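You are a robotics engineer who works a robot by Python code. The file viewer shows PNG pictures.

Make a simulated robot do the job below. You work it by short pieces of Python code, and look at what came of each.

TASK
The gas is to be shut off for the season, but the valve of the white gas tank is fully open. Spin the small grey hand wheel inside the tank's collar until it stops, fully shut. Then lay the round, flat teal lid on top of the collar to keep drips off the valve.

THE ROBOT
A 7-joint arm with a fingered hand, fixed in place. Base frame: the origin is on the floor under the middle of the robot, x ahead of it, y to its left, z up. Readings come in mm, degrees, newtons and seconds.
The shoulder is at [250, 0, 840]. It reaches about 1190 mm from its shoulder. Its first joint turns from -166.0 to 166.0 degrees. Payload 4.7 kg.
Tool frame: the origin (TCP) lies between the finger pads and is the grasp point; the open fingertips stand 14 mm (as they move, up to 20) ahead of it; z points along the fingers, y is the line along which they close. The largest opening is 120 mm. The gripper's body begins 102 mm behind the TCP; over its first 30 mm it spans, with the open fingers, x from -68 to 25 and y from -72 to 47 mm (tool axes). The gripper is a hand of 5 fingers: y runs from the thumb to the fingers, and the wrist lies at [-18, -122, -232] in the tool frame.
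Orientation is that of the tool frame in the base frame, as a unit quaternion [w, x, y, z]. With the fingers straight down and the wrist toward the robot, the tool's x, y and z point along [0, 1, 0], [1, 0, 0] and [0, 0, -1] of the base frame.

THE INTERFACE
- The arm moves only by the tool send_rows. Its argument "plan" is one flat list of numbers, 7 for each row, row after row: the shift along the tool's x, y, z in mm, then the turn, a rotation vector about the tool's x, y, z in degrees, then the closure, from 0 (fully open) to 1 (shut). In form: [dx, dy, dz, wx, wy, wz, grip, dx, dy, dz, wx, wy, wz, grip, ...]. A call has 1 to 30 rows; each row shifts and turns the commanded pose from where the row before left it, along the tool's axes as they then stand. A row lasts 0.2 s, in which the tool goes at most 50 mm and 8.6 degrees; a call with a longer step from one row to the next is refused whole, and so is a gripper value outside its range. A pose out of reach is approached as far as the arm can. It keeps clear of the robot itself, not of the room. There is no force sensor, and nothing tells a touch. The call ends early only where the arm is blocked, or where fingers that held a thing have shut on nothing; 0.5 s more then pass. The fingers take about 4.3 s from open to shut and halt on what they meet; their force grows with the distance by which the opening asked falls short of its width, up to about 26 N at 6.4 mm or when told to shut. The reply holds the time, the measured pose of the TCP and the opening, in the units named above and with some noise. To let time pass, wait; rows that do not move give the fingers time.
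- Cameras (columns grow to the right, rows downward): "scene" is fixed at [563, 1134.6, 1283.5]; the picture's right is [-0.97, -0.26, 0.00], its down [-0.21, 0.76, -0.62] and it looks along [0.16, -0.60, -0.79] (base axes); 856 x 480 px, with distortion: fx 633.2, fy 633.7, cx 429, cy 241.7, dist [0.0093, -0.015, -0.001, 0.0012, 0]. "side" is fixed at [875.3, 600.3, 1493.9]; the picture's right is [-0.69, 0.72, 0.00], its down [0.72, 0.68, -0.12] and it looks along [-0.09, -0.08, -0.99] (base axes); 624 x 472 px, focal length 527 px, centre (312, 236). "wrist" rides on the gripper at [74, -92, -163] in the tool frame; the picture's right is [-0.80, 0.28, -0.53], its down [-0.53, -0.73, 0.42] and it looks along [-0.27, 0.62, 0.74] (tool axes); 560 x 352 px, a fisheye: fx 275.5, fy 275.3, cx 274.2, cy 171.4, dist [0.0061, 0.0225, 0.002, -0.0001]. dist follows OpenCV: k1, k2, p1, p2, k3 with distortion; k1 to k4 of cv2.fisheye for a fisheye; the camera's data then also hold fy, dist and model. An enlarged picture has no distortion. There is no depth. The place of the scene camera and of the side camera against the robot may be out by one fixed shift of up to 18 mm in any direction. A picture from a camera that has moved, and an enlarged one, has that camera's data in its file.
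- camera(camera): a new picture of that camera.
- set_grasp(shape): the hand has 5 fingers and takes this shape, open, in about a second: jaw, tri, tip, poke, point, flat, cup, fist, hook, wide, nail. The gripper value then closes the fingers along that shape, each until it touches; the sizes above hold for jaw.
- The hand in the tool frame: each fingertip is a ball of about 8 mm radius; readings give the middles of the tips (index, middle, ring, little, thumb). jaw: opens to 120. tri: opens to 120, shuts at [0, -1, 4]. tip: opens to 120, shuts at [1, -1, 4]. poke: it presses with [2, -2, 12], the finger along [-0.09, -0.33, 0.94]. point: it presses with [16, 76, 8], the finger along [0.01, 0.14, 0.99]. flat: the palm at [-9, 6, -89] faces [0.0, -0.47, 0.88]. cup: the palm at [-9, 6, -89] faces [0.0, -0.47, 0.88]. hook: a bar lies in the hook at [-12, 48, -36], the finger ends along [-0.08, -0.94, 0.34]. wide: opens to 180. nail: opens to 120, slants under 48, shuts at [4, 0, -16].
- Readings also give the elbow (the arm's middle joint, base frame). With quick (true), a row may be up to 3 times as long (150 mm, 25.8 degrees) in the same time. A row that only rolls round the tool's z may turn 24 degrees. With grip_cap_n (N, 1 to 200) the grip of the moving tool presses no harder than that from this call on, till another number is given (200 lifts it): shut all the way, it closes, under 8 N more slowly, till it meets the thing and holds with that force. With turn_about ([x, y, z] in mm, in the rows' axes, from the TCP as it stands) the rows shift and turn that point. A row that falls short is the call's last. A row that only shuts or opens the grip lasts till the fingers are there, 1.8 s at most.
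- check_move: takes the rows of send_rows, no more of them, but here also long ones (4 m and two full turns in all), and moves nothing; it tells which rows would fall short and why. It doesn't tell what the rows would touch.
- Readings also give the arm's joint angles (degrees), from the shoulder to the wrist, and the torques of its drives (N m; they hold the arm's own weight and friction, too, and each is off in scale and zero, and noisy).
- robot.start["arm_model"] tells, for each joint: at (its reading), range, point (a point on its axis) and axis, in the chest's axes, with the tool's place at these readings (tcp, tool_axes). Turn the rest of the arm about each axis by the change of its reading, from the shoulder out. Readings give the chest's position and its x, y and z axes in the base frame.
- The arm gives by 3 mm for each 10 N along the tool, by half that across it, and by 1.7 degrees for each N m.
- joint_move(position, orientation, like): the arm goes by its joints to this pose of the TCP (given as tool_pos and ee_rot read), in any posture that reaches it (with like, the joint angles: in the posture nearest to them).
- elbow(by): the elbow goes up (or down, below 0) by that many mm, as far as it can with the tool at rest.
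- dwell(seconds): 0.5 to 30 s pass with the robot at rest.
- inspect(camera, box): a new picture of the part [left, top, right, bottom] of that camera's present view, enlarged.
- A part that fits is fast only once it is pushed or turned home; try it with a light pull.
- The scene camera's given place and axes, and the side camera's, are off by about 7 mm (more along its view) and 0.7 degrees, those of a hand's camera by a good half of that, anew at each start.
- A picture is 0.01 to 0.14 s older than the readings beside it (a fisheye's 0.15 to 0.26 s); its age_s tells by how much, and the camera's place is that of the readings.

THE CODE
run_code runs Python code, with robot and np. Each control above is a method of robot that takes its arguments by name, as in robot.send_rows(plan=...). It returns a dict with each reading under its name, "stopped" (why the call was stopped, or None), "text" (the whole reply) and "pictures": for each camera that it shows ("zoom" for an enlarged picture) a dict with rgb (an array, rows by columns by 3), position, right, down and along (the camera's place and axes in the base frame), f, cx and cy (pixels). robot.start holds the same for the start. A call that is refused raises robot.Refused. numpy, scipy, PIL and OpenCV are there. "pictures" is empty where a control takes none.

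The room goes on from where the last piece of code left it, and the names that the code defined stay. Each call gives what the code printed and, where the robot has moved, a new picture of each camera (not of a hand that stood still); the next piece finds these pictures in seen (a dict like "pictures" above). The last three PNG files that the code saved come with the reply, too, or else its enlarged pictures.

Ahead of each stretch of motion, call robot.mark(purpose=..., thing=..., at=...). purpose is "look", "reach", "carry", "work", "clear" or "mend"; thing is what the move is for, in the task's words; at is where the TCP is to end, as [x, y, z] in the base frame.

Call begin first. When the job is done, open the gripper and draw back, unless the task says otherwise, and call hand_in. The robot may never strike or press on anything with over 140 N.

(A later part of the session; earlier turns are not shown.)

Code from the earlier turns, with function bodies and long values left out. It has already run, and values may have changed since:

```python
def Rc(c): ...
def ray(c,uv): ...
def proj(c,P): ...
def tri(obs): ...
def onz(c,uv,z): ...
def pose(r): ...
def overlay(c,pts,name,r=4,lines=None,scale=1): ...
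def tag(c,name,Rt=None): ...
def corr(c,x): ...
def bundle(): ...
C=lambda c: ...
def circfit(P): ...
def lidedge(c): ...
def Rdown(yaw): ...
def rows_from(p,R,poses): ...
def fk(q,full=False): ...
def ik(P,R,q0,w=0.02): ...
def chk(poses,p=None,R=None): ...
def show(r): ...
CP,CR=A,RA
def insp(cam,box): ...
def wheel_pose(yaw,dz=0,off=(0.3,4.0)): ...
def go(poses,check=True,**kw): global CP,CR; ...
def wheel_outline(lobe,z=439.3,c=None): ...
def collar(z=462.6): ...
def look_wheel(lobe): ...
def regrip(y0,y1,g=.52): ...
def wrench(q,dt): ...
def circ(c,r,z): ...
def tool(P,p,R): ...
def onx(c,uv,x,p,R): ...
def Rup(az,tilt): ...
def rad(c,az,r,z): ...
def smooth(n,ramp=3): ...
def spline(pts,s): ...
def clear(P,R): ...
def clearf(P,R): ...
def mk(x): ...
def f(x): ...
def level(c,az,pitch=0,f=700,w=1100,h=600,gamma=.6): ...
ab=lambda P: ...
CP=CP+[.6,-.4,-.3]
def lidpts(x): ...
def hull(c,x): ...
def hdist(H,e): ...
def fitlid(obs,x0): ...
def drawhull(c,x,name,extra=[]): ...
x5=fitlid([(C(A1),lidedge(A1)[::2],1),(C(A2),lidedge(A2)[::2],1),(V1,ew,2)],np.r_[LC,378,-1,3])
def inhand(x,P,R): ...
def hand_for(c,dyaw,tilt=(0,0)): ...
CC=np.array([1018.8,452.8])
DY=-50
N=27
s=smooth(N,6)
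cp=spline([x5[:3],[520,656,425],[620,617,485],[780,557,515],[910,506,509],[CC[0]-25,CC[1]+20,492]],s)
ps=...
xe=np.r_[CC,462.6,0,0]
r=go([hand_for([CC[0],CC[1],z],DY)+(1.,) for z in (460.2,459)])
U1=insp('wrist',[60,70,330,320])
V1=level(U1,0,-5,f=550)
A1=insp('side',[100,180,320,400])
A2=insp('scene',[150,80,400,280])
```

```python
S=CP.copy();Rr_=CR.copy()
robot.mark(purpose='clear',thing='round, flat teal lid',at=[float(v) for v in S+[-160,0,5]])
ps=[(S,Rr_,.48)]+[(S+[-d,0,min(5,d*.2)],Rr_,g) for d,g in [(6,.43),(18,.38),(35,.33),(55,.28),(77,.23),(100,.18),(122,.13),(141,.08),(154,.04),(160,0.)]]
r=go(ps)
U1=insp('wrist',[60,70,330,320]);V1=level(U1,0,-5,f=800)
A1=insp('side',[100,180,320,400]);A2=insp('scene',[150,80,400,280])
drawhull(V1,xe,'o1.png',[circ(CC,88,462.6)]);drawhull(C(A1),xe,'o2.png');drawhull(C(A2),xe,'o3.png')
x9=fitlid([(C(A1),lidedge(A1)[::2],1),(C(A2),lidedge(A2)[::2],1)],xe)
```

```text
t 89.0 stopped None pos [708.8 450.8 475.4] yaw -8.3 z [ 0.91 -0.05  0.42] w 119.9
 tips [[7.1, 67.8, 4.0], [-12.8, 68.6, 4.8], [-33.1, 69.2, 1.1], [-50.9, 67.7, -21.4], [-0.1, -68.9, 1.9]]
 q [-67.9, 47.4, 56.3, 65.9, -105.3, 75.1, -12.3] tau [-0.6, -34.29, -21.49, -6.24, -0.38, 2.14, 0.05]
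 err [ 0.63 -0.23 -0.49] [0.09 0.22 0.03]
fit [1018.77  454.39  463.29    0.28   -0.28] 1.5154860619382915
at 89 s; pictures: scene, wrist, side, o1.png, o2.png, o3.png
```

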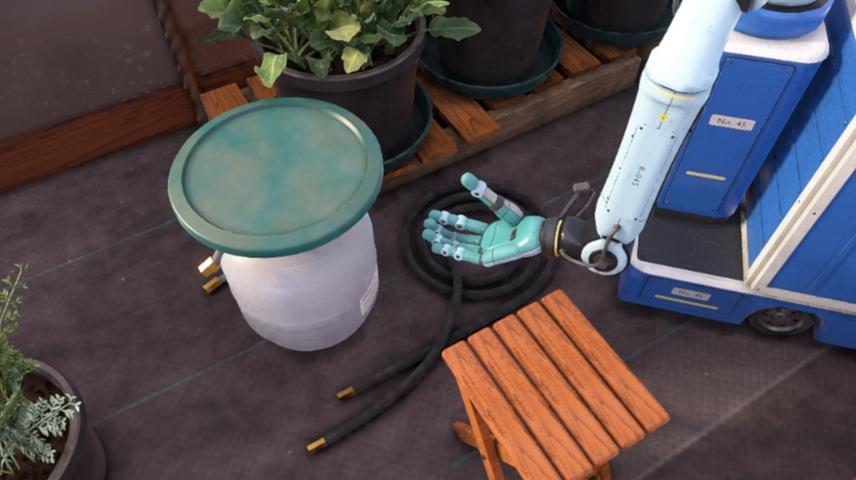

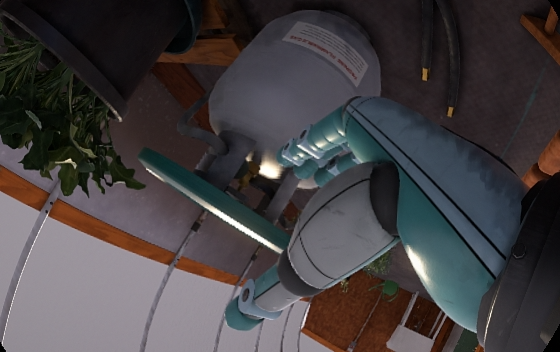

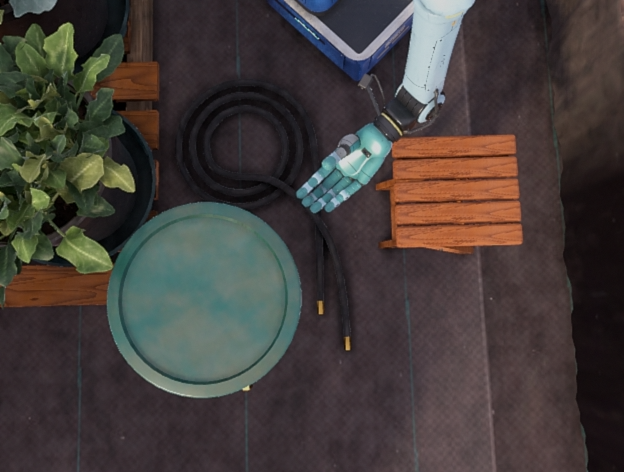

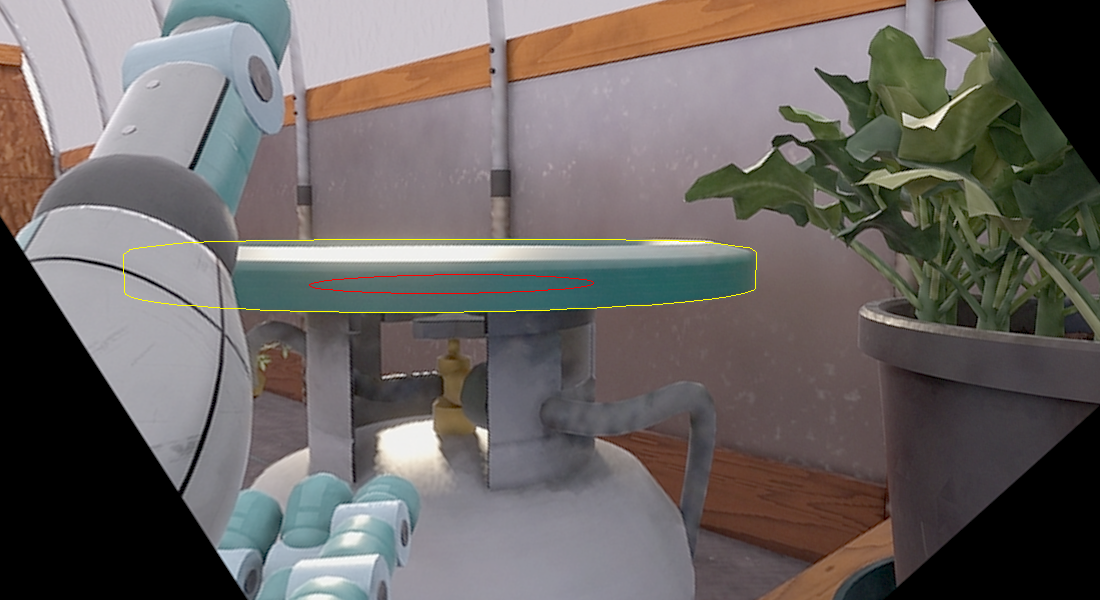

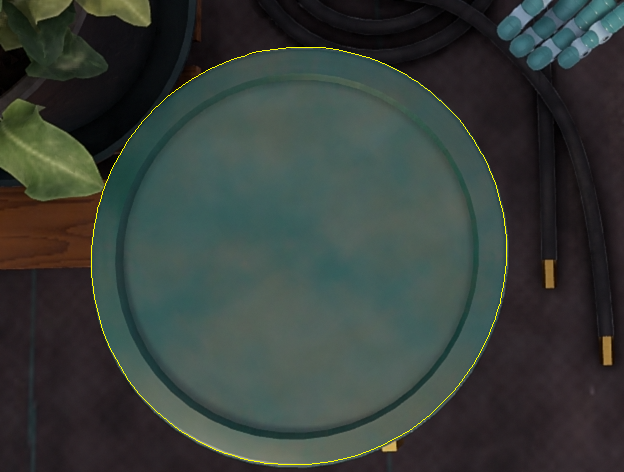

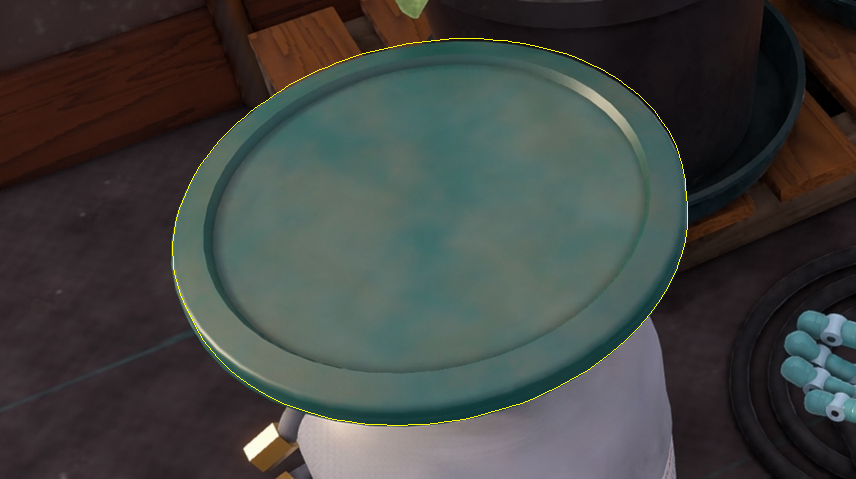

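Request:
hand_in()

```text
Handed in.
```

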